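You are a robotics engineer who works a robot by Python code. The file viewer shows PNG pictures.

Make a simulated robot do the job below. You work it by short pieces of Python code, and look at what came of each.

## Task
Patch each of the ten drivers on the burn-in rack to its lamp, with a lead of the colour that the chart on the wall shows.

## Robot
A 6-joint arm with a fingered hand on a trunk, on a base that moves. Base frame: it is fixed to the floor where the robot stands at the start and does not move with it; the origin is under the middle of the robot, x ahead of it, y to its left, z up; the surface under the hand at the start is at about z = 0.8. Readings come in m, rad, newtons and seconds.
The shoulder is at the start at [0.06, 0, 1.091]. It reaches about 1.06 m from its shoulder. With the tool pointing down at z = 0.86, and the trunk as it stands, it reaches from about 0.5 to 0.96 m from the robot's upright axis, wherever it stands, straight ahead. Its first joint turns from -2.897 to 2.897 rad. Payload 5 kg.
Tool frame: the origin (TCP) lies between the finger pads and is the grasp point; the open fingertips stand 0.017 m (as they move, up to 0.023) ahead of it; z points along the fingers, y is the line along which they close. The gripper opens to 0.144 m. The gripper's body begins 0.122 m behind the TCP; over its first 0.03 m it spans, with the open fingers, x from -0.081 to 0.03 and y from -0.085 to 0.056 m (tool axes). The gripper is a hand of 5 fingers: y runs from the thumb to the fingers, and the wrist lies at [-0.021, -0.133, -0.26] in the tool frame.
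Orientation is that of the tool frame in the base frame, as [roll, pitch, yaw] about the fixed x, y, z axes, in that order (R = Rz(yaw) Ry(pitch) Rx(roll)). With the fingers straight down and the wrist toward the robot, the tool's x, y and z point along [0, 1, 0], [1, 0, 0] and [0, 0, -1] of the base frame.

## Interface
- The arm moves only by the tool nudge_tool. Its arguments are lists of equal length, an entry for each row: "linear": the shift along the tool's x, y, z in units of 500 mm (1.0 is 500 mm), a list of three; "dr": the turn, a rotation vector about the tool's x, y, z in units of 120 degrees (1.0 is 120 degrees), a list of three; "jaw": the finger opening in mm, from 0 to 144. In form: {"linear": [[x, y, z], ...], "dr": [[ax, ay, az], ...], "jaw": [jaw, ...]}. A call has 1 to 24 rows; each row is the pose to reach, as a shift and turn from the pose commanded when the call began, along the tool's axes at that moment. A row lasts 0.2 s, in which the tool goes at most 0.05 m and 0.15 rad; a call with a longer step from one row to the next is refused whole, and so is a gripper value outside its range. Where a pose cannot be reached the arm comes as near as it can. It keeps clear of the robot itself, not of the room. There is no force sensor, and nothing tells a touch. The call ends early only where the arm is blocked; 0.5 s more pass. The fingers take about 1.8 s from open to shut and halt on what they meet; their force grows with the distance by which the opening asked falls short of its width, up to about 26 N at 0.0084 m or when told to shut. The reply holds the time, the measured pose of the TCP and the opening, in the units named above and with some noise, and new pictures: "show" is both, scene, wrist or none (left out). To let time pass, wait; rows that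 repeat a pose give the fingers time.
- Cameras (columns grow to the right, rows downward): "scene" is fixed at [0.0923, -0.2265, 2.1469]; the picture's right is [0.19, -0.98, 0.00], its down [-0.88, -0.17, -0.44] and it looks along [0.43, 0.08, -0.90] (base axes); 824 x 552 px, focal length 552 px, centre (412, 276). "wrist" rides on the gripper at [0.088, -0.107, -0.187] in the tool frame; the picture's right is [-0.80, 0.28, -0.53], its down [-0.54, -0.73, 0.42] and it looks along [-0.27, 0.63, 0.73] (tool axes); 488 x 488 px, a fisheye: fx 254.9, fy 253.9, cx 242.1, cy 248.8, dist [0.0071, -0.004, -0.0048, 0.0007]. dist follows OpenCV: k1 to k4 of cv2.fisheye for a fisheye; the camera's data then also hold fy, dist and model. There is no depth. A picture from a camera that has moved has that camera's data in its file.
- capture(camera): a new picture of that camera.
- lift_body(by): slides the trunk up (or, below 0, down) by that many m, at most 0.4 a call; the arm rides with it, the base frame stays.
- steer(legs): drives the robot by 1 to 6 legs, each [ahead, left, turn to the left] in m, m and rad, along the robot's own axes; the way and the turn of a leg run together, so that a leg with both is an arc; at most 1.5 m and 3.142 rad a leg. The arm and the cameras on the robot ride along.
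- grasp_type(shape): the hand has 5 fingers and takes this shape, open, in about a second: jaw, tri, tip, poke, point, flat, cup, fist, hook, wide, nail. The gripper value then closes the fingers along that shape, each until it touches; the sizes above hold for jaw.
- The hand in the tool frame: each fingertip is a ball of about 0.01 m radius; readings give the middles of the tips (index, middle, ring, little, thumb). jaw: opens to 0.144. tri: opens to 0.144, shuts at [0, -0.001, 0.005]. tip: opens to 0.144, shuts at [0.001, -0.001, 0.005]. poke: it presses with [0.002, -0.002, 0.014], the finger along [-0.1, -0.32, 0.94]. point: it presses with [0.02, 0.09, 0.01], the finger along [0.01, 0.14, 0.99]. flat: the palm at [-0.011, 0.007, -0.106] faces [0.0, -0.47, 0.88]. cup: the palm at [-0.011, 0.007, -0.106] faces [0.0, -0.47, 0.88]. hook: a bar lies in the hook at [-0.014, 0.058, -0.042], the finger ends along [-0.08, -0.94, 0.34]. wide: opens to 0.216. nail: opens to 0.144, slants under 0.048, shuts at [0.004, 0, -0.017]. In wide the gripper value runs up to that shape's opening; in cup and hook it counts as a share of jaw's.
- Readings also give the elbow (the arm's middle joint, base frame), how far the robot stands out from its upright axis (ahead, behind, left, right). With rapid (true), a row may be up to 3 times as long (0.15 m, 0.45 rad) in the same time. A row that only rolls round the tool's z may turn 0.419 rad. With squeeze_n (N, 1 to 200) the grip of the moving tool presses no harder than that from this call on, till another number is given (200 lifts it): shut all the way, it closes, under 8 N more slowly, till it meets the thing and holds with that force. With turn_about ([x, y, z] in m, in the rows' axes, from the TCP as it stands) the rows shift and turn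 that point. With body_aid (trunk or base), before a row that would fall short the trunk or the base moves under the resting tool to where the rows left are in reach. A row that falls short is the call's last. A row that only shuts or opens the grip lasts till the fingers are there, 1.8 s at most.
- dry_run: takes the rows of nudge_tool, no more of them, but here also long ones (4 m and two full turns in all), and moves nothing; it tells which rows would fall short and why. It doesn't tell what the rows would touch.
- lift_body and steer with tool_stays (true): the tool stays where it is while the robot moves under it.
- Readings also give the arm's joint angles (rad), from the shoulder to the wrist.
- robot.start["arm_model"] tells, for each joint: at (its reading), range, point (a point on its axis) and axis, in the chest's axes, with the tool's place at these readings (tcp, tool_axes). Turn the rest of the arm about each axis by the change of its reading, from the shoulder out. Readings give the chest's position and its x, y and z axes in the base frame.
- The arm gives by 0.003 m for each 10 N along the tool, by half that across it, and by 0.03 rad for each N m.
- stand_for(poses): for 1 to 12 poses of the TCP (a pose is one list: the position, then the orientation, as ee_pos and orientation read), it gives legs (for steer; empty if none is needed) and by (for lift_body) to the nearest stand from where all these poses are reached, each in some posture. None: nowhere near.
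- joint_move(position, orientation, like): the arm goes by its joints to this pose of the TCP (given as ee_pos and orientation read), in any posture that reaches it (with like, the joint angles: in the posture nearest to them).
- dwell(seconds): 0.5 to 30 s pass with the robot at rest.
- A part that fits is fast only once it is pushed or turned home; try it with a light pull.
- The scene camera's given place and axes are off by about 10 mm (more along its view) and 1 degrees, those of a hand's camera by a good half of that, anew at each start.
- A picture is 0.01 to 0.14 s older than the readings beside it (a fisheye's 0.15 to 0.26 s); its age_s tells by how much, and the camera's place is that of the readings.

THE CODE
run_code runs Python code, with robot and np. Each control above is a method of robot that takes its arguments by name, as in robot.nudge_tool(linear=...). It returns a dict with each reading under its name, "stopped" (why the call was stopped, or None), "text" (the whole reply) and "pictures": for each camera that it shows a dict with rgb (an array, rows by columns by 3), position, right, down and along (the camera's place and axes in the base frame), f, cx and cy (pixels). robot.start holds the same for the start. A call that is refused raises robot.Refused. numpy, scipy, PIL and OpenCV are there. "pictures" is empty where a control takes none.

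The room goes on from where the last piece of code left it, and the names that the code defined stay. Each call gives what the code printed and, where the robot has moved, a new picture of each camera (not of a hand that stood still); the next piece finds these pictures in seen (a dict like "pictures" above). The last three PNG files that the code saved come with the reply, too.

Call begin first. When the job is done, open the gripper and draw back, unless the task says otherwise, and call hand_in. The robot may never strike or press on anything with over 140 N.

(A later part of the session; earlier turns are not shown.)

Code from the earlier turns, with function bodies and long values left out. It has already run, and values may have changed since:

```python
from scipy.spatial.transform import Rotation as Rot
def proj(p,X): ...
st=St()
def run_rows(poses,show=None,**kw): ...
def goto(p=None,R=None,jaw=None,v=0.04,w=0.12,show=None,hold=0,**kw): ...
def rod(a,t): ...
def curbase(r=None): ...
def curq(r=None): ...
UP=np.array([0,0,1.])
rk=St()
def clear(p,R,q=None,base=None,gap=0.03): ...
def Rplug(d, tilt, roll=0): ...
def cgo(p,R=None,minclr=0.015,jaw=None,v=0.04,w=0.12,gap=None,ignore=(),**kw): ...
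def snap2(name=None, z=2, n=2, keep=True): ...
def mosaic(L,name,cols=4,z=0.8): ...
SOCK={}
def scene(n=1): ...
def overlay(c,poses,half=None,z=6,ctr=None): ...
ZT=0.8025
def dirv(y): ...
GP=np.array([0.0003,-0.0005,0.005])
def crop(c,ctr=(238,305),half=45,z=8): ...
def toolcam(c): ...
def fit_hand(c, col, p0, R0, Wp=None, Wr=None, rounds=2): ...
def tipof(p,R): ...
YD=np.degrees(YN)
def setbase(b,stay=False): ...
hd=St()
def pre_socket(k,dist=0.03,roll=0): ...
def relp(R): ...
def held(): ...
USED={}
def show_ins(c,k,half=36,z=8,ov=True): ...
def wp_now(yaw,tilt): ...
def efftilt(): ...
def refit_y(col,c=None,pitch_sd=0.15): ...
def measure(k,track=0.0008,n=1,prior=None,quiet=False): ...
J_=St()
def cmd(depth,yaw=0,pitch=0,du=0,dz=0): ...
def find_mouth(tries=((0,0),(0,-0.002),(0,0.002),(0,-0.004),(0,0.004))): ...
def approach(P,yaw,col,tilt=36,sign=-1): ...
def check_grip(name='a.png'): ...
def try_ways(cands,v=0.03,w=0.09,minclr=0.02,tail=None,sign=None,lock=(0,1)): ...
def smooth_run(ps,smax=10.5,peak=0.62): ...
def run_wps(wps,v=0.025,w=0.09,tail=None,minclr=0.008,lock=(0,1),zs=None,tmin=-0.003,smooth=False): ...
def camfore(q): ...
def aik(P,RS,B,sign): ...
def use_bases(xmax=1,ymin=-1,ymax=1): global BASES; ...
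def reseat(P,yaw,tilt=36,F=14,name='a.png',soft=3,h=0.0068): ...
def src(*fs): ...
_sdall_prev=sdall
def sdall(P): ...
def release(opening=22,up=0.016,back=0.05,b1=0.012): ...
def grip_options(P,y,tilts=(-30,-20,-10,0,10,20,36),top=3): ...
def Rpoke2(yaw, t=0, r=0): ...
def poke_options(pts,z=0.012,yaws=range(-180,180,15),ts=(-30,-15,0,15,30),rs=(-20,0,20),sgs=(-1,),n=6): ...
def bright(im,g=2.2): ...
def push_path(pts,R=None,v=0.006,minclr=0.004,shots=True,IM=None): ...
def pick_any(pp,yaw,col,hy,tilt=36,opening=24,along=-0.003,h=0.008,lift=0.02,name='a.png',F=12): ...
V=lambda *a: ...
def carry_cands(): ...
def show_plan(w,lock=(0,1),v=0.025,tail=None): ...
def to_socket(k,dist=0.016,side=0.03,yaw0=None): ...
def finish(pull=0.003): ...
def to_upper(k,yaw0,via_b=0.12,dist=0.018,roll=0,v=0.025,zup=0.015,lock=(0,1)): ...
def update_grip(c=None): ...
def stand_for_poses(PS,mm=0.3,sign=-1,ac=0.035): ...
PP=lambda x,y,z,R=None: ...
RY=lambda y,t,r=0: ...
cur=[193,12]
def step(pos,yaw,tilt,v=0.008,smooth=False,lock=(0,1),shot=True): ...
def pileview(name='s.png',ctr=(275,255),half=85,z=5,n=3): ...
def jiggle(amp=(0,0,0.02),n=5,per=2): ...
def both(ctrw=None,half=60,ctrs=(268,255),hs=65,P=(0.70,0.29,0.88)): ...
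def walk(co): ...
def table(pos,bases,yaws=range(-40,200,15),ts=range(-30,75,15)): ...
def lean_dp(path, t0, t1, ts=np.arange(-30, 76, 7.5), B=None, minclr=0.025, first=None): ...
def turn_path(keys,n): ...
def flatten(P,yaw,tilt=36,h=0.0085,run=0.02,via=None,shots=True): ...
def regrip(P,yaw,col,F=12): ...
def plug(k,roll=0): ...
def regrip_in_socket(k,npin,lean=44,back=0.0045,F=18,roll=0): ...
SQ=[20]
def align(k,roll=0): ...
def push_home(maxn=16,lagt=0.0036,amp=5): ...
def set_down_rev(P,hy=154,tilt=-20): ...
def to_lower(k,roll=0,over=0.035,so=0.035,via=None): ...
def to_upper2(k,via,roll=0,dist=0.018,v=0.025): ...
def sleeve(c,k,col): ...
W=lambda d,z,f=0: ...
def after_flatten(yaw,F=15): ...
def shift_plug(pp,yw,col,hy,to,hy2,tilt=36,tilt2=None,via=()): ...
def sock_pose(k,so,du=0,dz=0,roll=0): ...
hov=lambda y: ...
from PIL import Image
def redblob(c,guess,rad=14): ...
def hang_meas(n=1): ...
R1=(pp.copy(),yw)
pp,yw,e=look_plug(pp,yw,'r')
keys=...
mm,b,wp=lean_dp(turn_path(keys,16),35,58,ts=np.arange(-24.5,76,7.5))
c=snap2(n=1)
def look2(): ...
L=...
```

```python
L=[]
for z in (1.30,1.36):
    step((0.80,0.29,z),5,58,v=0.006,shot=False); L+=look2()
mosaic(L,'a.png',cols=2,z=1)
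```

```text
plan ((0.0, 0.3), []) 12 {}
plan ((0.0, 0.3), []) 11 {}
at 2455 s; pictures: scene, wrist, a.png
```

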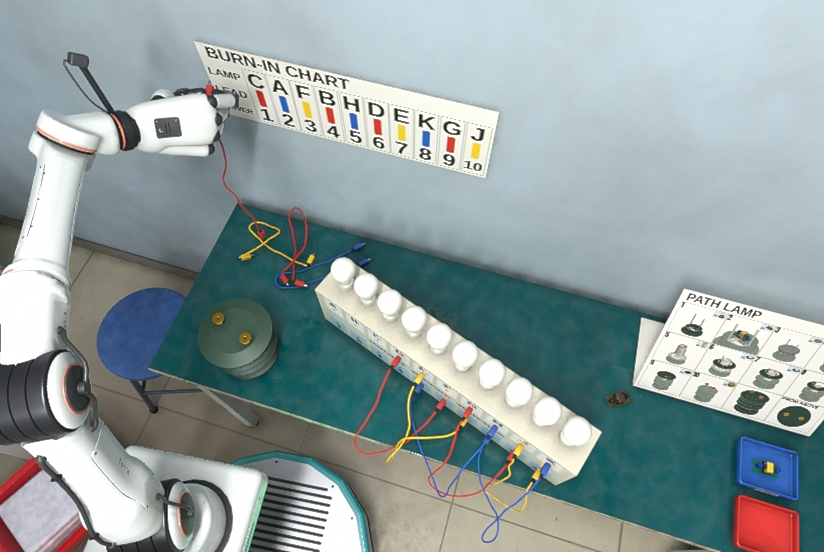

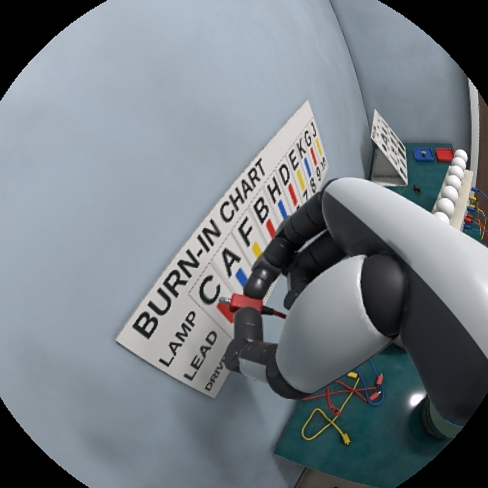

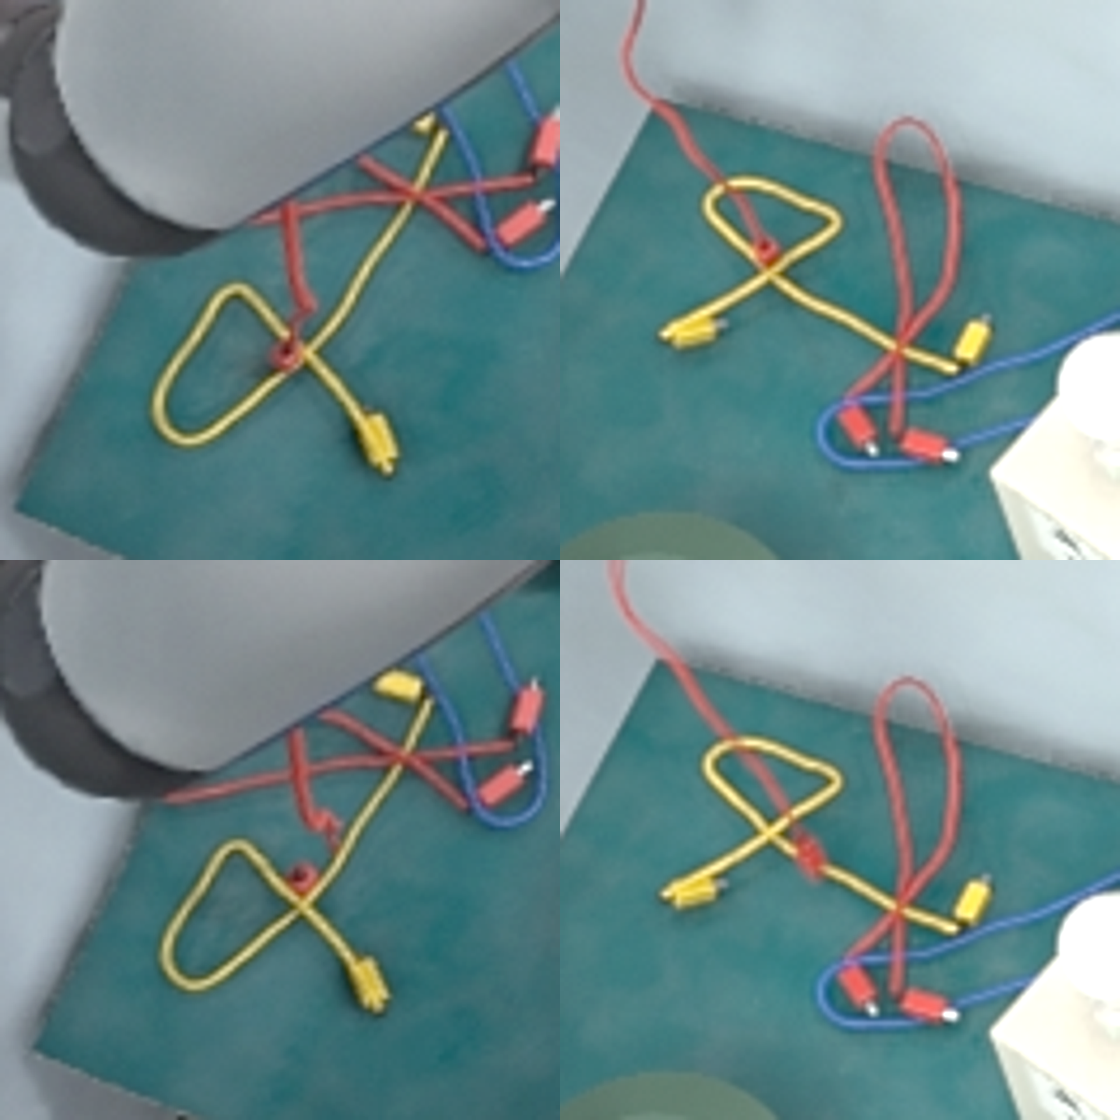

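```python
robot.dwell(seconds=4); c=update_grip()
print(_sdall_prev(np.array([[0.25,0.15,0.80],[0.25,0.0,0.80],[0.472,0.255,1.0]])))
for r in (25,30,35,40): print(r,{a:b for a,b in clear(*pre_socket('1',-0.009,r),gap=0.01).items() if b<0.05},{a:b for a,b in clear(*pre_socket('1',0.05,r),gap=0.01).items() if b<0.05})
w=[wp_now(*cur),(V(0.715,0.19,1.36),5,58),(V(0.615,0.139,1.36),3,58),(V(0.50,0.09,1.36),0,58),(V(0.27,0.11,1.36),0,58)]
pl=show_plan(w)
```

```text
grip: shift [0.8 0.1 0.3] turn [  0.7 -10.1  -2.6] fit 3.97 lean 24.2
{'table': array([0.0848, 0.0685, 0.1975]), 'rack': array([0.3347, 0.2688, 0.2043]), 'lamps': array([0.3733, 0.3099, 0.2466]), 'plamp': array([0.1576, 0.2501, 0.025 ]), 'wall': array([0.6178, 0.6015, 0.4085]), 'sheet': array([0.9332, 0.7925, 0.9921])}
25 {'table': 0.028, 'rack': 0.007, 'lamps': 0.009, 'plamp': 0.039} {'table': 0.028, 'plamp': 0.023}
30 {'table': 0.024, 'rack': 0.007, 'lamps': 0.009} {'table': 0.024, 'plamp': 0.036}
35 {'table': 0.021, 'rack': 0.007, 'lamps': 0.008} {'table': 0.021, 'plamp': 0.047}
40 {'table': 0.018, 'rack': 0.007, 'lamps': 0.008} {'table': 0.018}
27 ((1.41, 0.3), [(9, [0.64, 0.15, 1.36], [-0.25, 0.15, 0.0, 1.16])]) {}
at 2465 s; pictures: scene, wrist
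```

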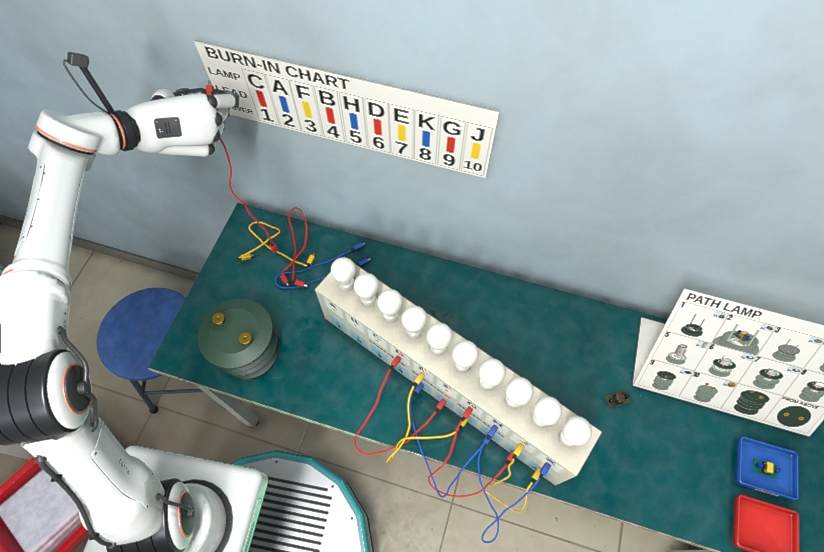

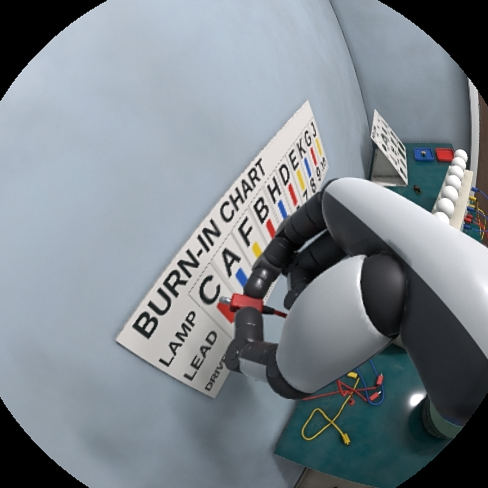

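```python
hd.tilt=34; hd.p=np.array([0.0053,-0.0034,-0.013]); hd.R=Rplug([1,0,0],34).T@Rot.from_rotvec(np.radians([8.5,0.4,8.8])).as_matrix()
for r in (20,25,30,35,40): print(r,{a:b for a,b in clear(*pre_socket('1',-0.009,r),gap=0.01).items() if b<0.06},{a:b for a,b in clear(*pre_socket('1',0.03,r),gap=0.01).items() if b<0.05})
run_wps(w[:2],v=0.012,smooth=True); cur[:]=[5,58]; robot.dwell(seconds=2)
S=scene(); hp=V(0.66,0.19,0.87); print(proj(S,hp)); Image.fromarray(crop(S,(290,260),half=90,z=5)).save('s.png')
```

```text
20 {'table': 0.027, 'rack': 0.008, 'lamps': 0.043, 'plamp': 0.004} {'table': 0.027, 'rack': 0.047, 'plamp': -0.001}
25 {'table': 0.024, 'rack': 0.008, 'lamps': 0.04, 'plamp': 0.015} {'table': 0.024, 'rack': 0.047, 'plamp': 0.01}
30 {'table': 0.021, 'rack': 0.008, 'lamps': 0.04, 'plamp': 0.026} {'table': 0.021, 'rack': 0.047, 'plamp': 0.021}
35 {'table': 0.018, 'rack': 0.008, 'lamps': 0.04, 'plamp': 0.038} {'table': 0.018, 'rack': 0.047, 'plamp': 0.033}
40 {'table': 0.015, 'rack': 0.008, 'lamps': 0.04, 'plamp': 0.05} {'table': 0.015, 'rack': 0.047, 'plamp': 0.045}
plan ((0.0, 0.3), []) 11 {}
[291.1437 278.9542]
at 2473 s; pictures: scene, wrist, s.png
```

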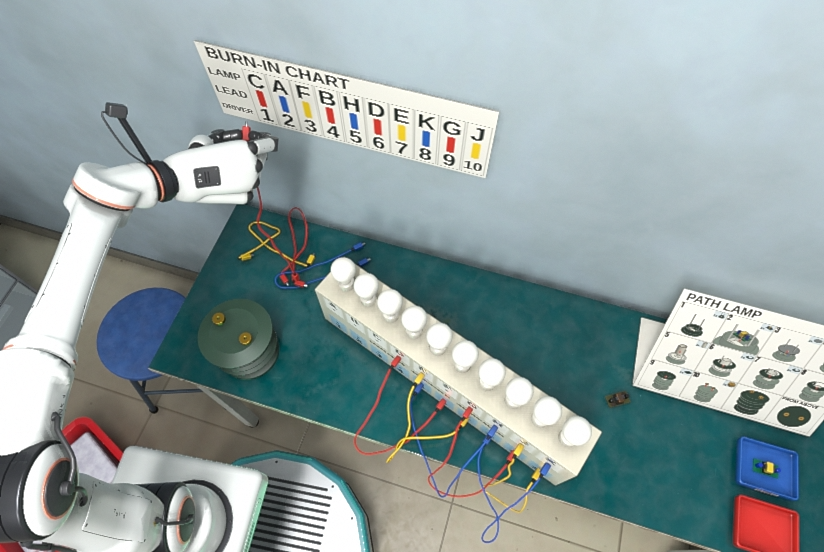

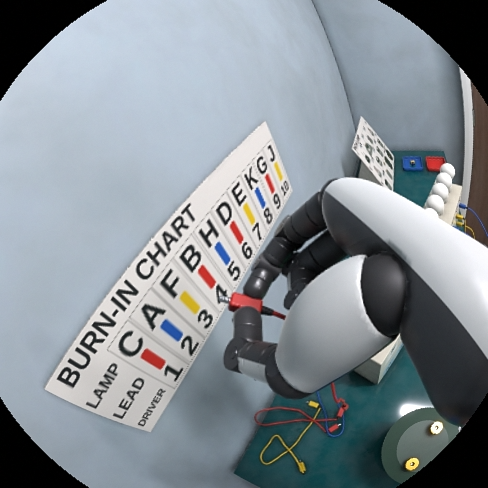

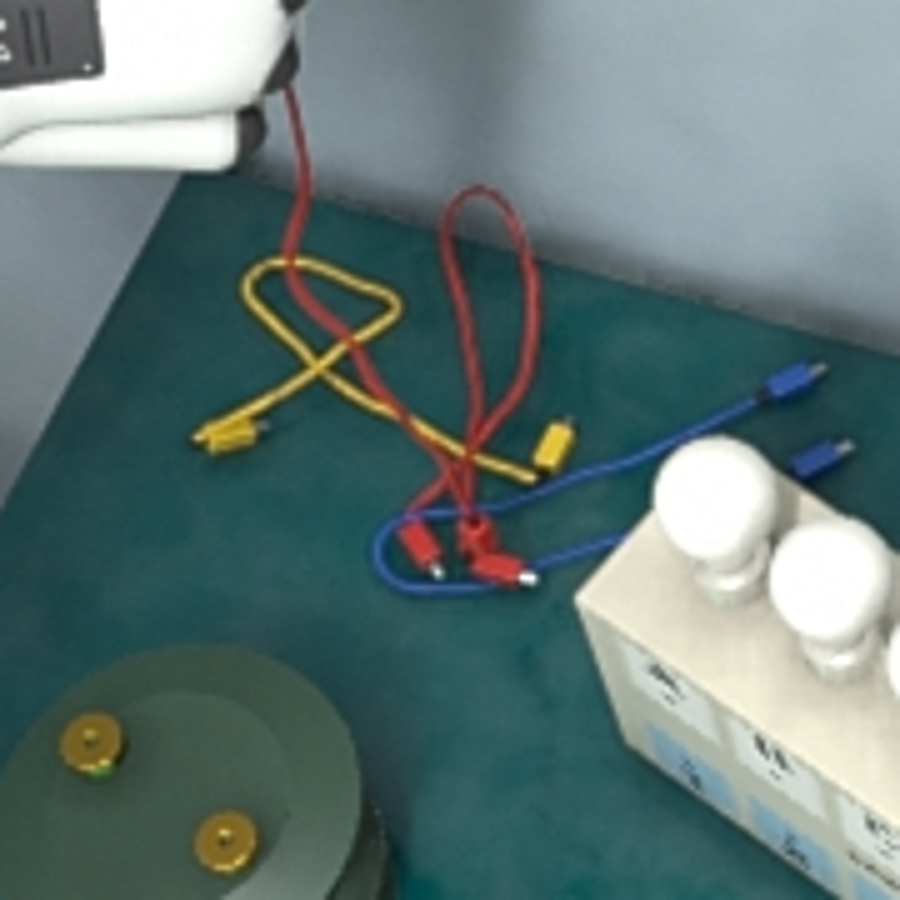

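```python
w=[wp_now(*cur),(V(0.612,0.146,1.36),3,58),(V(0.50,0.10,1.36),0,58),(V(0.29,0.12,1.36),0,58)]
use_bases(xmax=-0.15); setbase(V(-0.2,0.15,0,1.16),True) if aik(st.p,st.R,V(-0.2,0.15,0,1.16)[None],-1)[1][0]>0.15 else print('no')
robot.dwell(seconds=2)
run_wps(w,v=0.014,smooth=True); cur[:]=[0,58]; robot.dwell(seconds=1); print(curbase())
```

```text
tool moved by [-0.0005  0.0012 -0.0001] base [-0.2001  0.1511  0.0014  1.1577]
plan ((0.56, 0.2), []) 34 {}
[-0.2014  0.149   0.0014  1.1578]
at 2487 s; pictures: scene, wrist
```

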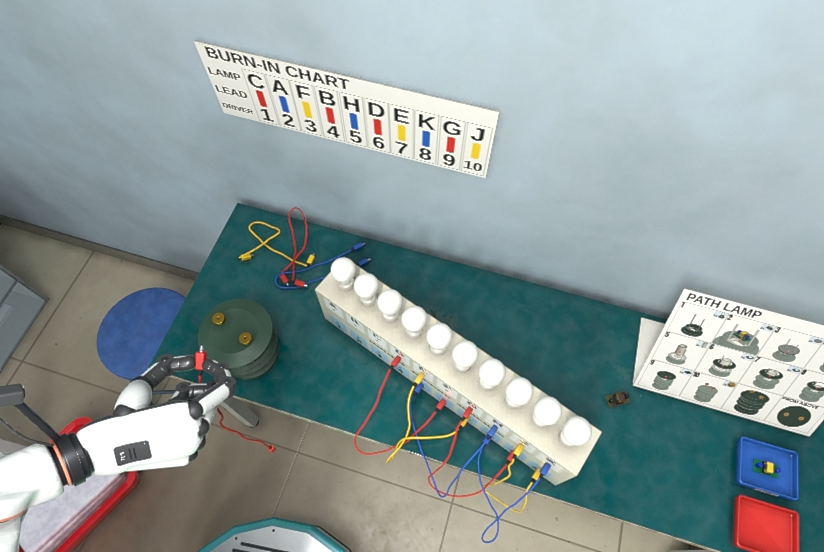

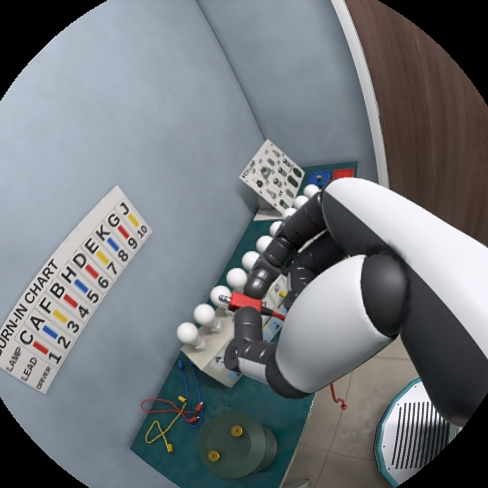

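```python
w=[wp_now(*cur),(V(0.29,0.11,1.15),-5,50),(V(0.33,0.08,1.03),-20,36),(V(0.40,0.06,0.98),YD,34,10)]
run_wps(w,v=0.02); cur[:]=[YD,34]
c=snap2(n=2); im0=overlay(toolcam(c),[(hd.p,hd.R)],half=40,z=7)
p,R,e=fit_hand(c,'r',hd.p,hd.R,np.array([hd.R[:,0]/0.002,hd.R[:,1]/0.0004,hd.R[:,2]/0.001]),np.array([1/0.04,1/0.2,1/0.03]),rounds=3)
print(p,relp(R),e,c['gap'],c['tips'][[0,4]])
mosaic([im0,overlay(toolcam(c),[(p,R)],half=40,z=7)],'a.png',cols=2,z=1)
```

```text
plan ((1.33, 0.3), [(0, [-0.35, 0.2, 0.0, 1.16])]) 23 {}
  tool moved by [ 0.0006 -0.0008  0.0004] base [-0.3485  0.2008 -0.0001  1.1579]
[ 0.0068 -0.0021 -0.0116] [  4.1 -10.7   3.7] 1.2937791352852246 0.0075 [[ 0.0053  0.0126 -0.0164]
 [ 0.0046 -0.017  -0.0171]]
at 2501 s; pictures: scene, wrist, a.png
```

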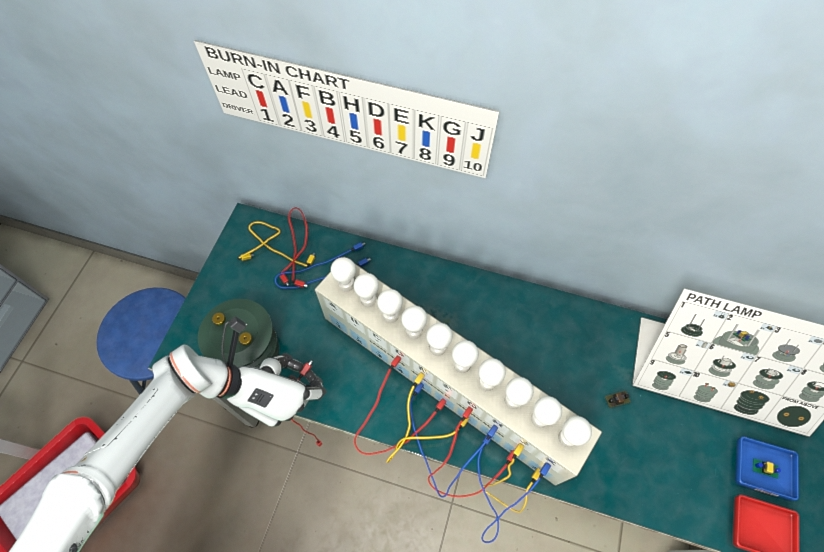

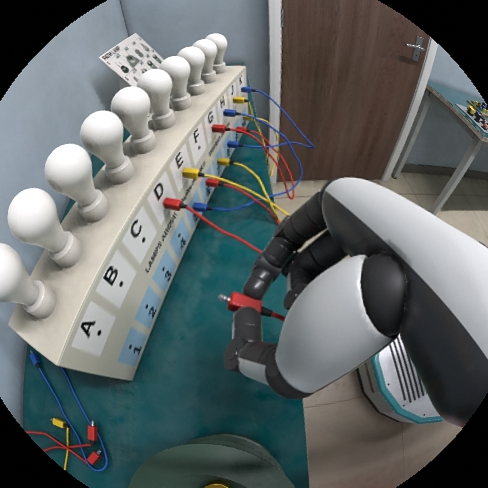

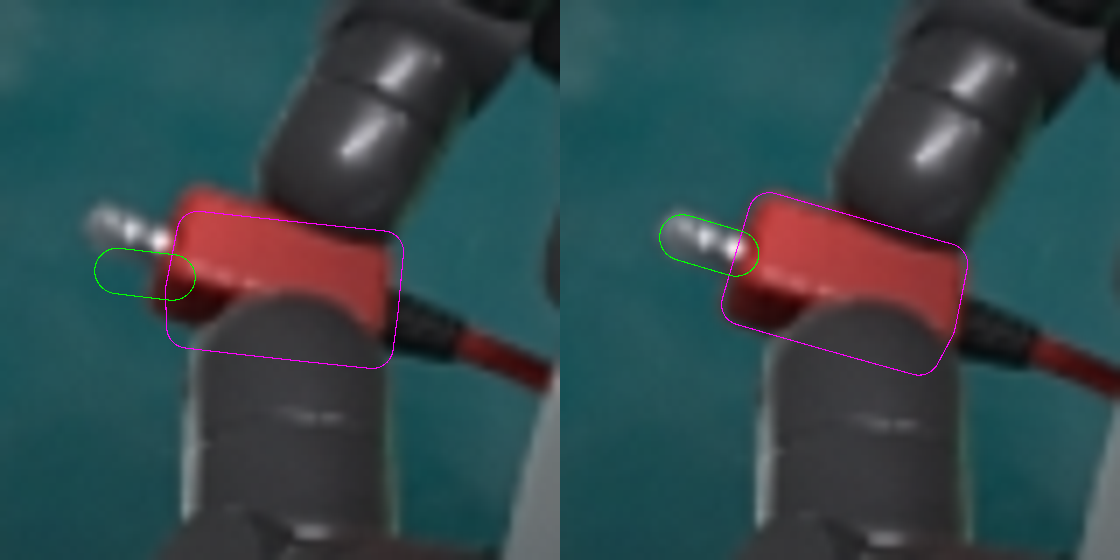

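```python
hd.p,hd.R=p,R
for P,y in [((0.445,0.0),5),((0.46,0.02),10),((0.46,0.03),15)]:
    Rf=RY(y,37); pf=V(P[0],P[1],ZT+0.0085)-Rf@GP; print(P,y,{a:b for a,b in clear(pf,Rf,gap=0.01).items() if b<0.07},{a:b for a,b in clear(pf+UP*0.035-dirv(np.radians(y))*0.02,Rf,gap=0.01).items() if b<0.07})
run_wps([(st.p.copy(),YD,34,10),(V(0.41,0.04,0.97),0,36,0)],v=0.015); cur[:]=[0,36]
flatten((0.455,0.02),10,tilt=37)
```

```text
(0.445, 0.0) 5 {'table': -0.003, 'rack': 0.069, 'plamp': 0.061} {'table': 0.032}
(0.46, 0.02) 10 {'table': -0.003, 'rack': 0.06, 'plamp': 0.045} {'table': 0.032}
(0.46, 0.03) 15 {'table': -0.003, 'rack': 0.06, 'plamp': 0.044} {'table': 0.032}
plan ((0.01, 0.3), []) 8 {}
plan ((0.03, 0.3), []) 13 {'table': 0.032}
[-0.0001 -0.002   0.0013] 0.029851800615708256
at 2516 s; pictures: scene, wrist, a.png
```

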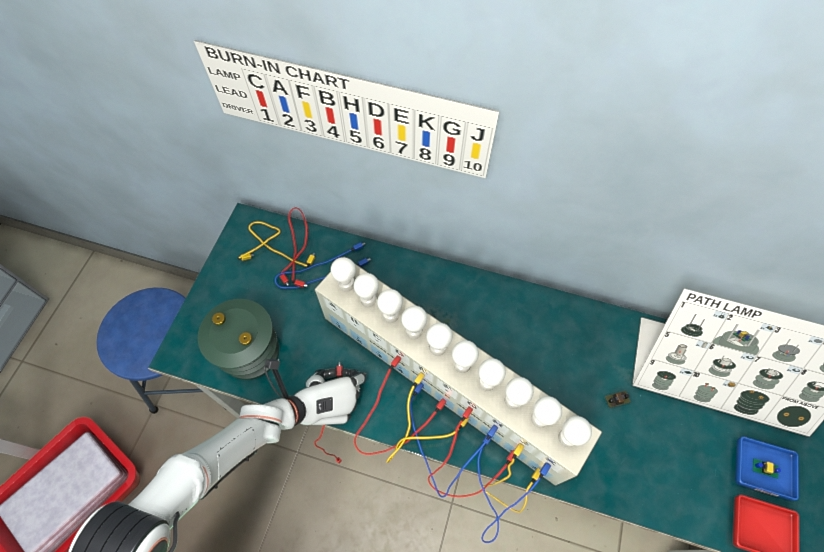

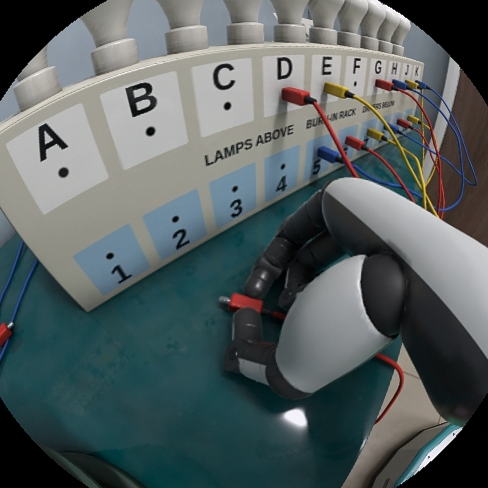

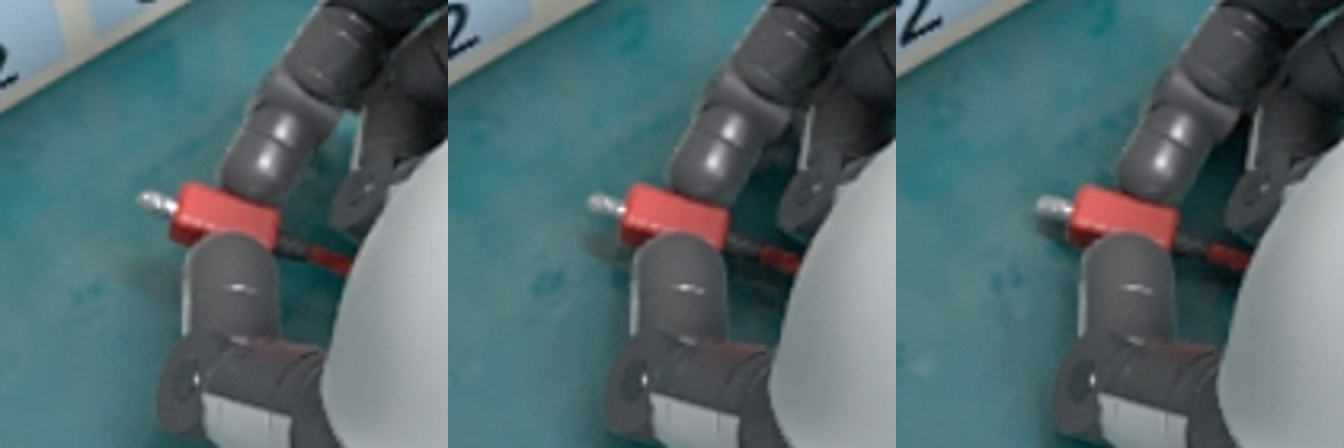

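```python
goto(st.p-UP*0.002,v=0.001,hold=3); print(st.err); im=crop(snap2(n=1),(245,305),half=40,z=7)
after_flatten(10,F=18); hd.tilt=efftilt(); print(hd.tilt); Image.fromarray(im).save('a.png')
```

```text
[ 0.0006 -0.0019  0.0025]
in hand [ 0.005  -0.0007 -0.0109] [-1.   1.1  5. ] fit 1.23 balls in plug axes [-0.0051 -0.0135  0.0031] [-0.0034  0.0165  0.0054]
gap 0.0074 0.0067 lifted [ 0.0047 -0.0005 -0.011 ] [-1.   2.   7.6] fit 1.23 balls [-0.0049 -0.0134  0.002 ] [-0.0026  0.0168  0.0056]
39.06462605714611
at 2524 s; pictures: scene, wrist, b.png, a.png
```

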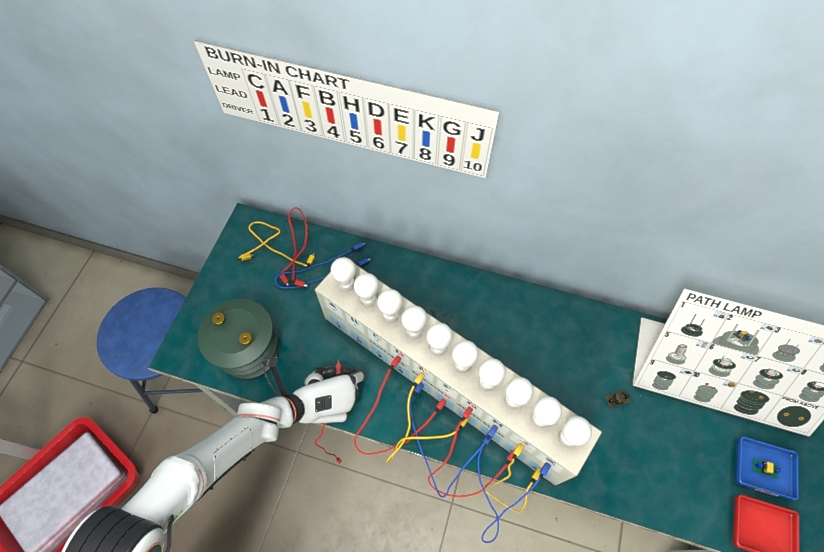

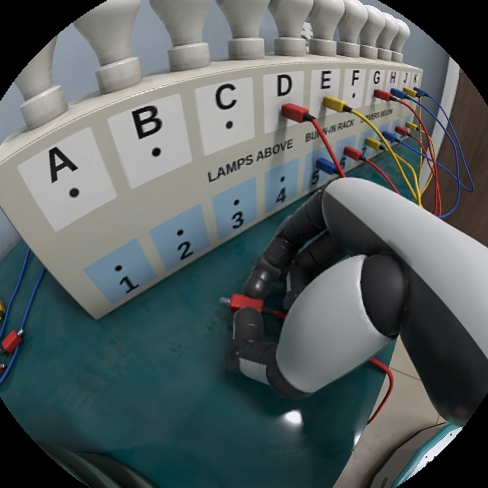

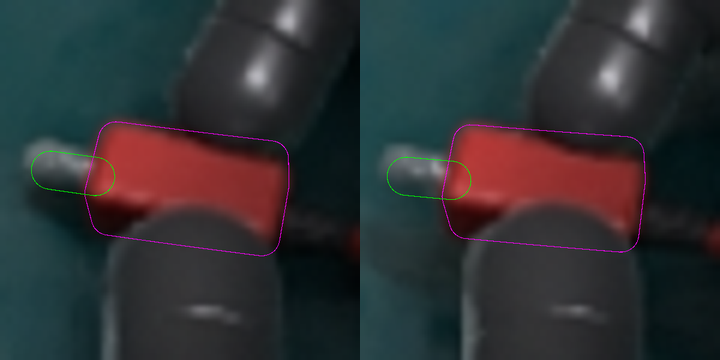

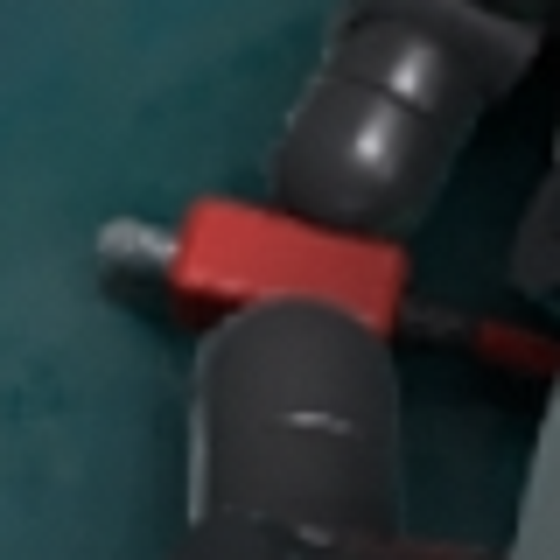

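```python
hd.tilt=36; hd.R=Rplug([1,0,0],36).T@Rot.from_rotvec(np.radians([0,0,3])).as_matrix(); hd.p=np.array([0.0047,-0.0015,-0.012])
RL=33; t=hd.tilt; use_bases()
p1=pre_socket('1',0.04,RL)[0]; p=pre_socket('1',0.02,RL)[0]
w=[wp_now(10,37),(V(0.47,0.02,0.89),0,t,10),(V(0.49,0.03,0.89),-15,t,RL),(p1+UP*0.025,YD,t,RL),(p,YD,t,RL)]
pl=show_plan(w,tail=[pre_socket('1',-0.012,RL)[0]],v=0.012)
PS=[]
for dy in (-11,0,6):
  for dp in (-5,5):
    R=rod(UP,np.radians(dy))@rod(rk.u,np.radians(dp))@Rplug(rk.n,t,RL); PS.append((SOCK['1']+rk.n*0.009-R@tipof(hd.p,hd.R),R)); print(dy,dp,{a:b for a,b in clear(*PS[-1],gap=0.01).items() if b<0.05})
b=stand_for_poses(PS+[(p1+UP*0.025,Rplug(rk.n,t,RL))],mm=0.3)
```

```text
24 ((1.42, 0.3), [(0, [0.46, 0.02, 0.83], [-0.25, 0.0, 0.0, 1.16])]) {'table': 0.02, 'rack': 0.037, 'plamp': 0.024}
-11 -5 {'table': 0.026, 'rack': 0.003, 'lamps': 0.031, 'plamp': 0.018}
-11 5 {'table': 0.011, 'rack': 0.008, 'lamps': 0.042, 'plamp': -0.008}
0 -5 {'table': 0.026, 'rack': 0.008, 'lamps': 0.029, 'plamp': 0.039}
0 5 {'table': 0.011, 'rack': 0.008, 'lamps': 0.045, 'plamp': 0.019}
6 -5 {'table': 0.026, 'rack': 0.005, 'lamps': 0.026}
6 5 {'table': 0.011, 'rack': 0.004, 'lamps': 0.046, 'plamp': 0.035}
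stand [-0.1   0.05  0.    1.16] 0.3
at 2524 s; pictures: none, as the robot has not moved
```

```python
def envelope(k,RL,jy,amp,t=None,depth=0.009):
    t=hd.tilt if t is None else t; out={}; PS=[]
    for a in np.linspace(0,2*np.pi,9)[:-1]:
        R=rod(UP,-np.radians(jy+amp*np.sin(a)))@rod(rk.u,np.radians(amp*np.cos(a)))@Rplug(rk.n,t,RL); PS.append((SOCK[k]+rk.n*depth-R@tipof(hd.p,hd.R),R))
        for kk,v in clear(*PS[-1],gap=0.01).items(): out[kk]=min(out.get(kk,9),v)
    return {a:b for a,b in out.items() if b<0.05},PS
for RL in (35,40,45):
    for jy in (0,4): print(RL,jy,envelope('1',RL,jy,3.5)[0])
LIM=dict(jy=8,amp=5)
def align(k,roll=0):
    J_.k=k; J_.roll=roll; J_.yaw=0; J_.o=np.zeros(3); J_.ims=[]
    goto(jaw=0,hold=3,squeeze_n=SQ[0]); c=measure(k,n=2); held(); hd.p,hd.R=c['plug']; J_.tip=tipof(hd.p,hd.R); J_.ims.append(show_ins(c,k,half=30,z=6))
    J_.yaw=float(np.clip(-c['ang'][0]*0.8+1.0,-6,LIM['jy']))
    for d in (-0.012,-0.0065):
        goto(*cmd(d),v=0.006,w=0.05,hold=1); c=measure(k); t=c['ee']+c['Ree']@J_.tip-SOCK[k]; e=np.array([t@rk.u,t@rk.n-d,t[2]]); J_.o-=0.6*e
    J_.ims.append(show_ins(c,k,half=30,z=6)); J_.c=c; return c
def rock(depth,amp):
    amp=min(amp,LIM['amp'])
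    ps=[(*cmd(depth),0)]+[(*cmd(depth,amp*np.sin(t),amp*np.cos(t)),0) for t in np.linspace(0,2*np.pi,11)]+[(*cmd(depth),0)]*2; run_rows(ps)
```

```text
35 0 {'table': 0.012, 'rack': 0.006, 'lamps': 0.034, 'plamp': 0.022}
35 4 {'table': 0.012, 'rack': 0.007, 'lamps': 0.036, 'plamp': 0.012}
40 0 {'table': 0.01, 'rack': 0.006, 'lamps': 0.034, 'plamp': 0.034}
40 4 {'table': 0.01, 'rack': 0.007, 'lamps': 0.037, 'plamp': 0.024}
45 0 {'table': 0.008, 'rack': 0.006, 'lamps': 0.034, 'plamp': 0.046}
45 4 {'table': 0.008, 'rack': 0.007, 'lamps': 0.036, 'plamp': 0.035}
at 2524 s; pictures: none, as the robot has not moved
```

```python
RL=41; LIM.update(jy=4,amp=3.5); t=hd.tilt
env,PS=envelope('1',RL,2,5); p1=pre_socket('1',0.04,RL)[0]; p=pre_socket('1',0.02,RL)[0]
b=stand_for_poses(PS+[(p1+UP*0.025,Rplug(rk.n,t,RL)),(V(0.47,0.02,0.89),RY(0,t,10))],mm=0.3)
run_wps([wp_now(10,37),(V(0.47,0.02,0.89),0,t,10)],v=0.012); setbase(b,True)
w=[(st.p.copy(),0,t,10),(V(0.49,0.03,0.89),-15,t,RL),(p1+UP*0.025,YD,t,RL),(p,YD,t,RL)]
run_wps(w,v=0.012,tail=[pre_socket('1',-0.012,RL)[0]],minclr=0.015); cur[:]=[YD,t]
c=refit_y('r',pitch_sd=0.08); mosaic([overlay(toolcam(c),[(hd.p,hd.R)],half=40,z=7),crop(c,(240,300),40,7)],'a.png',cols=2,z=1)
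```

```text
stand [-0.15 -0.05  0.    1.16] 0.28
plan ((0.05, 0.3), []) 7 {'table': 0.026}
  tool moved by [-0.0026  0.0009  0.0003] base [-0.1497 -0.0482  0.0021  1.1588]
plan ((1.08, 0.12), []) 18 {'table': 0.016, 'rack': 0.037, 'plamp': 0.043, 'plugs': 0.058}
refit [ 0.0054 -0.0021 -0.0115] lean 37.3 [3.3 0.1 4. ] fit 1.53 balls [-0.0049 -0.0148  0.0023] [-0.0037  0.0142  0.003 ]
at 2540 s; pictures: scene, wrist, a.png
```

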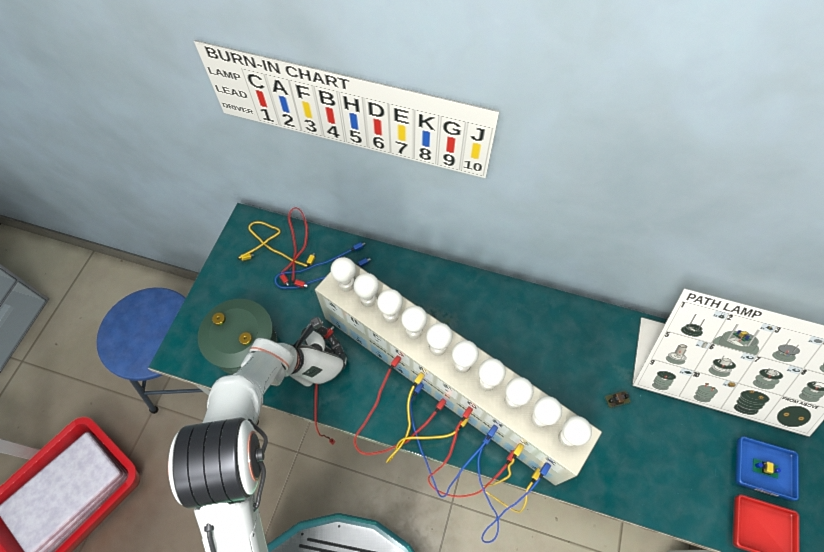

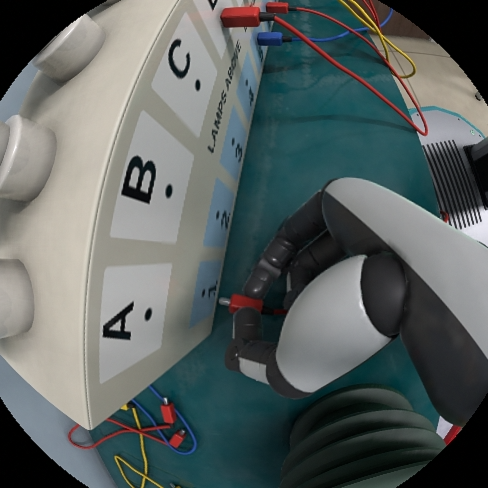

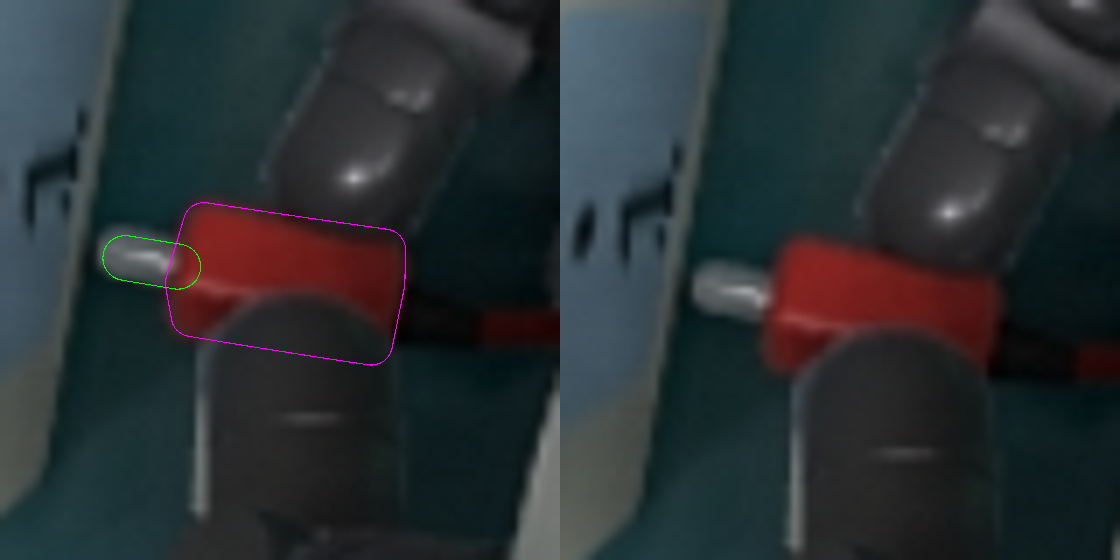

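```python
hd.R=hd.R@Rot.from_rotvec(np.radians([0,-1.5,-1.5])).as_matrix(); hd.tilt=efftilt()
env,PS=envelope('1',RL,2,5); print(env,[aik(p,R,curbase()[None],-1)[1][0].round(2) for p,R in PS],curq())
def plug(k,roll=0,upd=True):
    if upd: update_grip()
    cl=clear(*pre_socket(k,-0.009,roll),gap=0.01); print({a:b for a,b in cl.items() if b<0.04}); assert hd.tilt>28
    align(k,roll); ok=find_mouth(); print('mouth',ok)
    if ok: return finish()
    mosaic(J_.ims,'a.png',cols=3,z=1); return False
print(plug('1',RL,upd=False))
```

```text
{'table': 0.007, 'rack': 0.007, 'lamps': 0.031, 'plamp': 0.027} [np.float64(0.37), np.float64(0.41), np.float64(0.42), np.float64(0.37), np.float64(0.32), np.float64(0.32), np.float64(0.28), np.float64(0.31)] [-0.339  0.686  0.     1.916  2.19  -0.482  0.721]
{'table': 0.016, 'rack': 0.009}
1 pin(u,n,z) [ -3.7 -18.1   0.4] yaw,pitch [-4.6  4.4] slip -0.4 fit 1.54 dots 7 lag 0.1
1 pin(u,n,z) [ -2.7 -10.3  -0.2] yaw,pitch [-3.8  7. ] slip -0.1 fit 1.33 dots 7 lag -0.4
1 pin(u,n,z) [-1.8 -6.3  1.3] yaw,pitch [-5.1  8.7] slip -0.2 fit 1.33 dots 6 lag -0.8
(0, 0) 1 pin(u,n,z) [-1.  -0.9 -0.8] yaw,pitch [-4.2  6.9] slip -0.9 fit 1.27 dots 6 lag -0.5
mouth True
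  d 4.0 gap 6.4 1 pin(u,n,z) [-0.9  0.7  0.2] yaw,pitch [-5.1  8.9] slip -1.4 fit 1.15 dots 6 lag 1.4
  d 5.6 gap 6.5 1 pin(u,n,z) [-1.   0.9  0.8] yaw,pitch [-7.2 10.3] slip -1.8 fit 1.16 dots 6 lag 1.8
  d 7.2 gap 6.4 1 pin(u,n,z) [-0.7  1.2  1. ] yaw,pitch [-5.6  9.6] slip -2.6 fit 1.11 dots 6 lag 2.2
  d 8.2 gap 6.4 1 pin(u,n,z) [-1.2  1.4  0.8] yaw,pitch [-8.1  9.4] slip -3.0 fit 1.07 dots 6 lag 1.8
  d 8.9 gap 6.5 1 pin(u,n,z) [-1.1  1.8  1.1] yaw,pitch [-7.4 10.5] slip -3.4 fit 1.15 dots 6 lag 2.6
  d 9.6 gap 6.5 1 pin(u,n,z) [-1.7  2.  -0.5] yaw,pitch [-11.    7.5] slip -3.9 fit 1.11 dots 6 lag 2.9
  d 10.3 gap 6.4 1 pin(u,n,z) [-1.6  3.  -0.2] yaw,pitch [-10.8   8. ] slip -4.1 fit 1.09 dots 6 lag 2.5
  d 11.4 gap 6.4 1 pin(u,n,z) [-1.3  4.3  1.2] yaw,pitch [-8.4 10.3] slip -4.2 fit 1.04 dots 6 lag 2.7
  d 12.9 gap 6.5 1 pin(u,n,z) [-1.4  5.3  1. ] yaw,pitch [-7.8  9.9] slip -4.7 fit 0.87 dots 5 lag 2.1
  d 14.1 gap 6.5 1 pin(u,n,z) [-0.8  5.9  1.5] yaw,pitch [-4.9  8.5] slip -4.5 fit 0.94 dots 5 lag 1.5
  d 14.9 gap 6.8 1 pin(u,n,z) [-1.2  6.   1. ] yaw,pitch [-5.8  8.3] slip -5.0 fit 0.86 dots 6 lag 1.9
pull 1 pin(u,n,z) [-0.9  6.   0.5] yaw,pitch [-4.5  6.2] slip -3.8 fit 0.94 dots 5 lag -3.0
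{'table': 0.026, 'rack': 0.02}
1 gap to face 0.5 mm roll,pitch,yaw [-8.6 -8.8  1.7] fit 1.43 dots ['A', 'B', '2', 'C', '3', '4']
True
at 2614 s; pictures: scene, wrist, a.png
```

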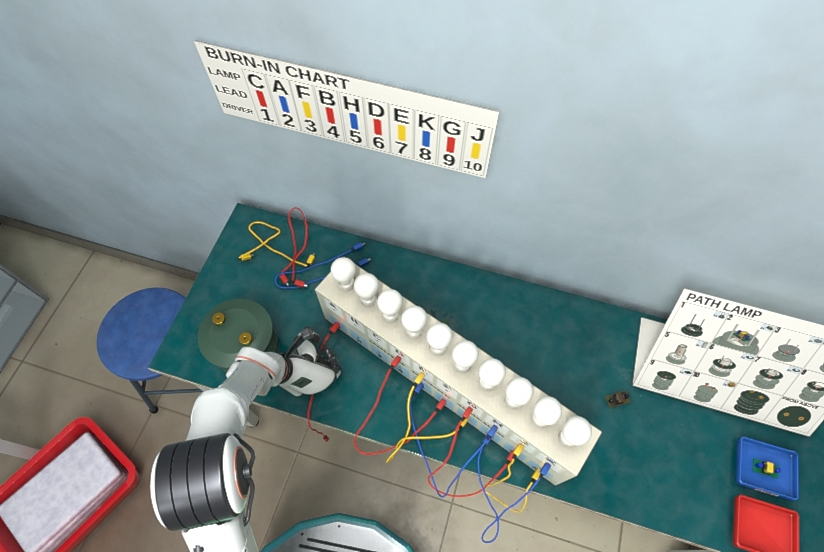

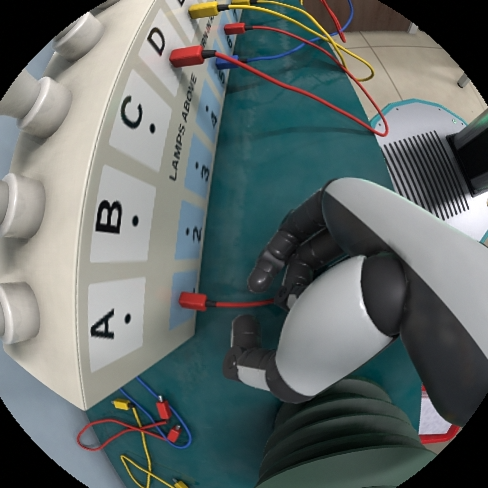

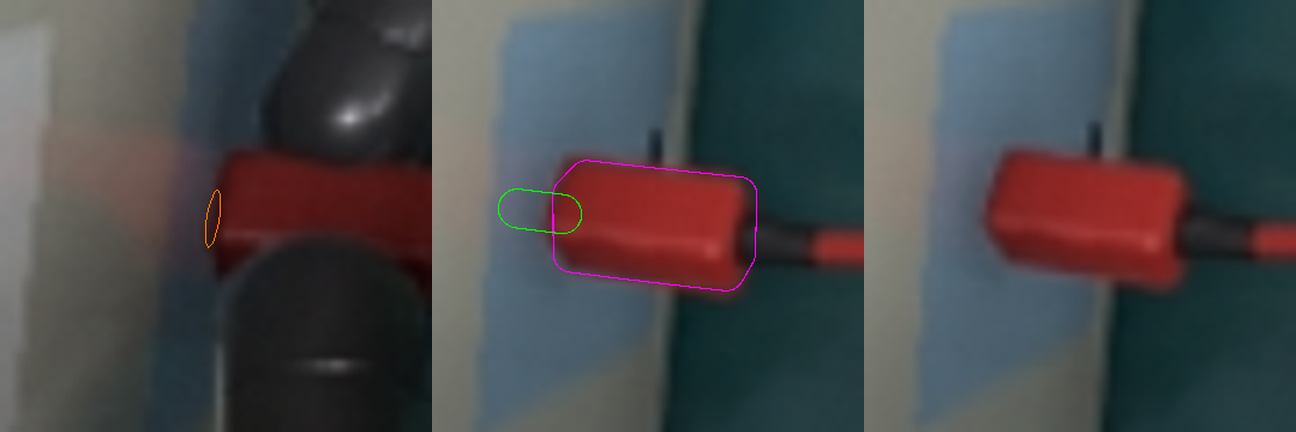

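```python
print(clear(st.p,st.R,curq(),curbase(),gap=0.022))
cgo(st.p+UP*0.06+rk.u*0.01,minclr=0.01,v=0.015); cgo(st.p+UP*0.10,RY(-10,36,15),minclr=0.02,v=0.02); cgo(st.p+UP*0.06,RY(0,36,0),minclr=0.02,v=0.02); cur[:]=[0,36]
hd.p=np.array([0.004,-0.002,-0.012]); hd.tilt=36; hd.R=Rplug([1,0,0],36).T
U0=dict(USED)
def env_with(k,extra,rolls,jy=3,amp=4):
    for x in extra: USED[x]='r'
    try:
        for r in rolls: print(k,extra,'roll',r,envelope(k,r,jy,amp)[0])
    finally:
        for x in extra: USED.pop(x)
env_with('2',['4'],(15,20,25,30)); env_with('3',['4','2'],(0,5,10,15,20)); env_with('4',[],(0,5)); env_with('A',['2','3','4'],(15,20,25,30)); env_with('B',['2','3','4','A'],(0,5,10,15)); env_with('C',['2','3','4','A','B'],(0,5,10)); env_with('F',['2','3','4'],(0,))
print(USED==U0)
```

```text
{'table': 0.038, 'rack': 0.07, 'lamps': 0.096, 'plamp': 0.053, 'wall': 0.348, 'sheet': 0.747, 'plugs': 0.039}
2 ['4'] roll 15 {'table': 0.023, 'rack': 0.006, 'lamps': 0.029, 'plamp': 0.019, 'plugs': 0.017}
2 ['4'] roll 20 {'table': 0.02, 'rack': 0.006, 'lamps': 0.03, 'plamp': 0.033, 'plugs': 0.021}
2 ['4'] roll 25 {'table': 0.018, 'rack': 0.006, 'lamps': 0.031, 'plamp': 0.046, 'plugs': 0.024}
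2 ['4'] roll 30 {'table': 0.015, 'rack': 0.006, 'lamps': 0.032, 'plugs': 0.027}
3 ['4', '2'] roll 0 {'table': 0.032, 'rack': 0.005, 'lamps': 0.026, 'plamp': 0.002, 'plugs': 0.009}
3 ['4', '2'] roll 5 {'table': 0.029, 'rack': 0.005, 'lamps': 0.028, 'plamp': 0.02, 'plugs': 0.005}
3 ['4', '2'] roll 10 {'table': 0.026, 'rack': 0.005, 'lamps': 0.028, 'plamp': 0.039, 'plugs': 0.0}
3 ['4', '2'] roll 15 {'table': 0.023, 'rack': 0.006, 'lamps': 0.029, 'plugs': -0.004}
3 ['4', '2'] roll 20 {'table': 0.02, 'rack': 0.006, 'lamps': 0.03, 'plugs': -0.008}
4 [] roll 0 {'table': 0.032, 'rack': 0.005, 'lamps': 0.026, 'plugs': 0.009}
4 [] roll 5 {'table': 0.029, 'rack': 0.005, 'lamps': 0.028, 'plugs': 0.005}
A ['2', '3', '4'] roll 15 {'rack': 0.006, 'lamps': 0.033, 'plamp': 0.022}
A ['2', '3', '4'] roll 20 {'rack': 0.006, 'lamps': 0.033, 'plamp': 0.027}
A ['2', '3', '4'] roll 25 {'rack': 0.006, 'lamps': 0.033, 'plamp': 0.033}
A ['2', '3', '4'] roll 30 {'rack': 0.006, 'lamps': 0.033, 'plamp': 0.038}
B ['2', '3', '4', 'A'] roll 0 {'rack': 0.005, 'lamps': 0.031, 'plamp': 0.046, 'plugs': 0.009}
B ['2', '3', '4', 'A'] roll 5 {'rack': 0.005, 'lamps': 0.031, 'plugs': 0.012}
B ['2', '3', '4', 'A'] roll 10 {'rack': 0.005, 'lamps': 0.031, 'plugs': 0.014}
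B ['2', '3', '4', 'A'] roll 15 {'rack': 0.006, 'lamps': 0.032, 'plugs': 0.017}
C ['2', '3', '4', 'A', 'B'] roll 0 {'rack': 0.005, 'lamps': 0.031, 'plugs': 0.009}
C ['2', '3', '4', 'A', 'B'] roll 5 {'rack': 0.005, 'lamps': 0.031, 'plugs': 0.005}
C ['2', '3', '4', 'A', 'B'] roll 10 {'rack': 0.005, 'lamps': 0.031, 'plugs': 0.0}
F ['2', '3', '4'] roll 0 {'rack': 0.005, 'lamps': 0.031, 'plugs': 0.009}
True
at 2623 s; pictures: scene, wrist
```

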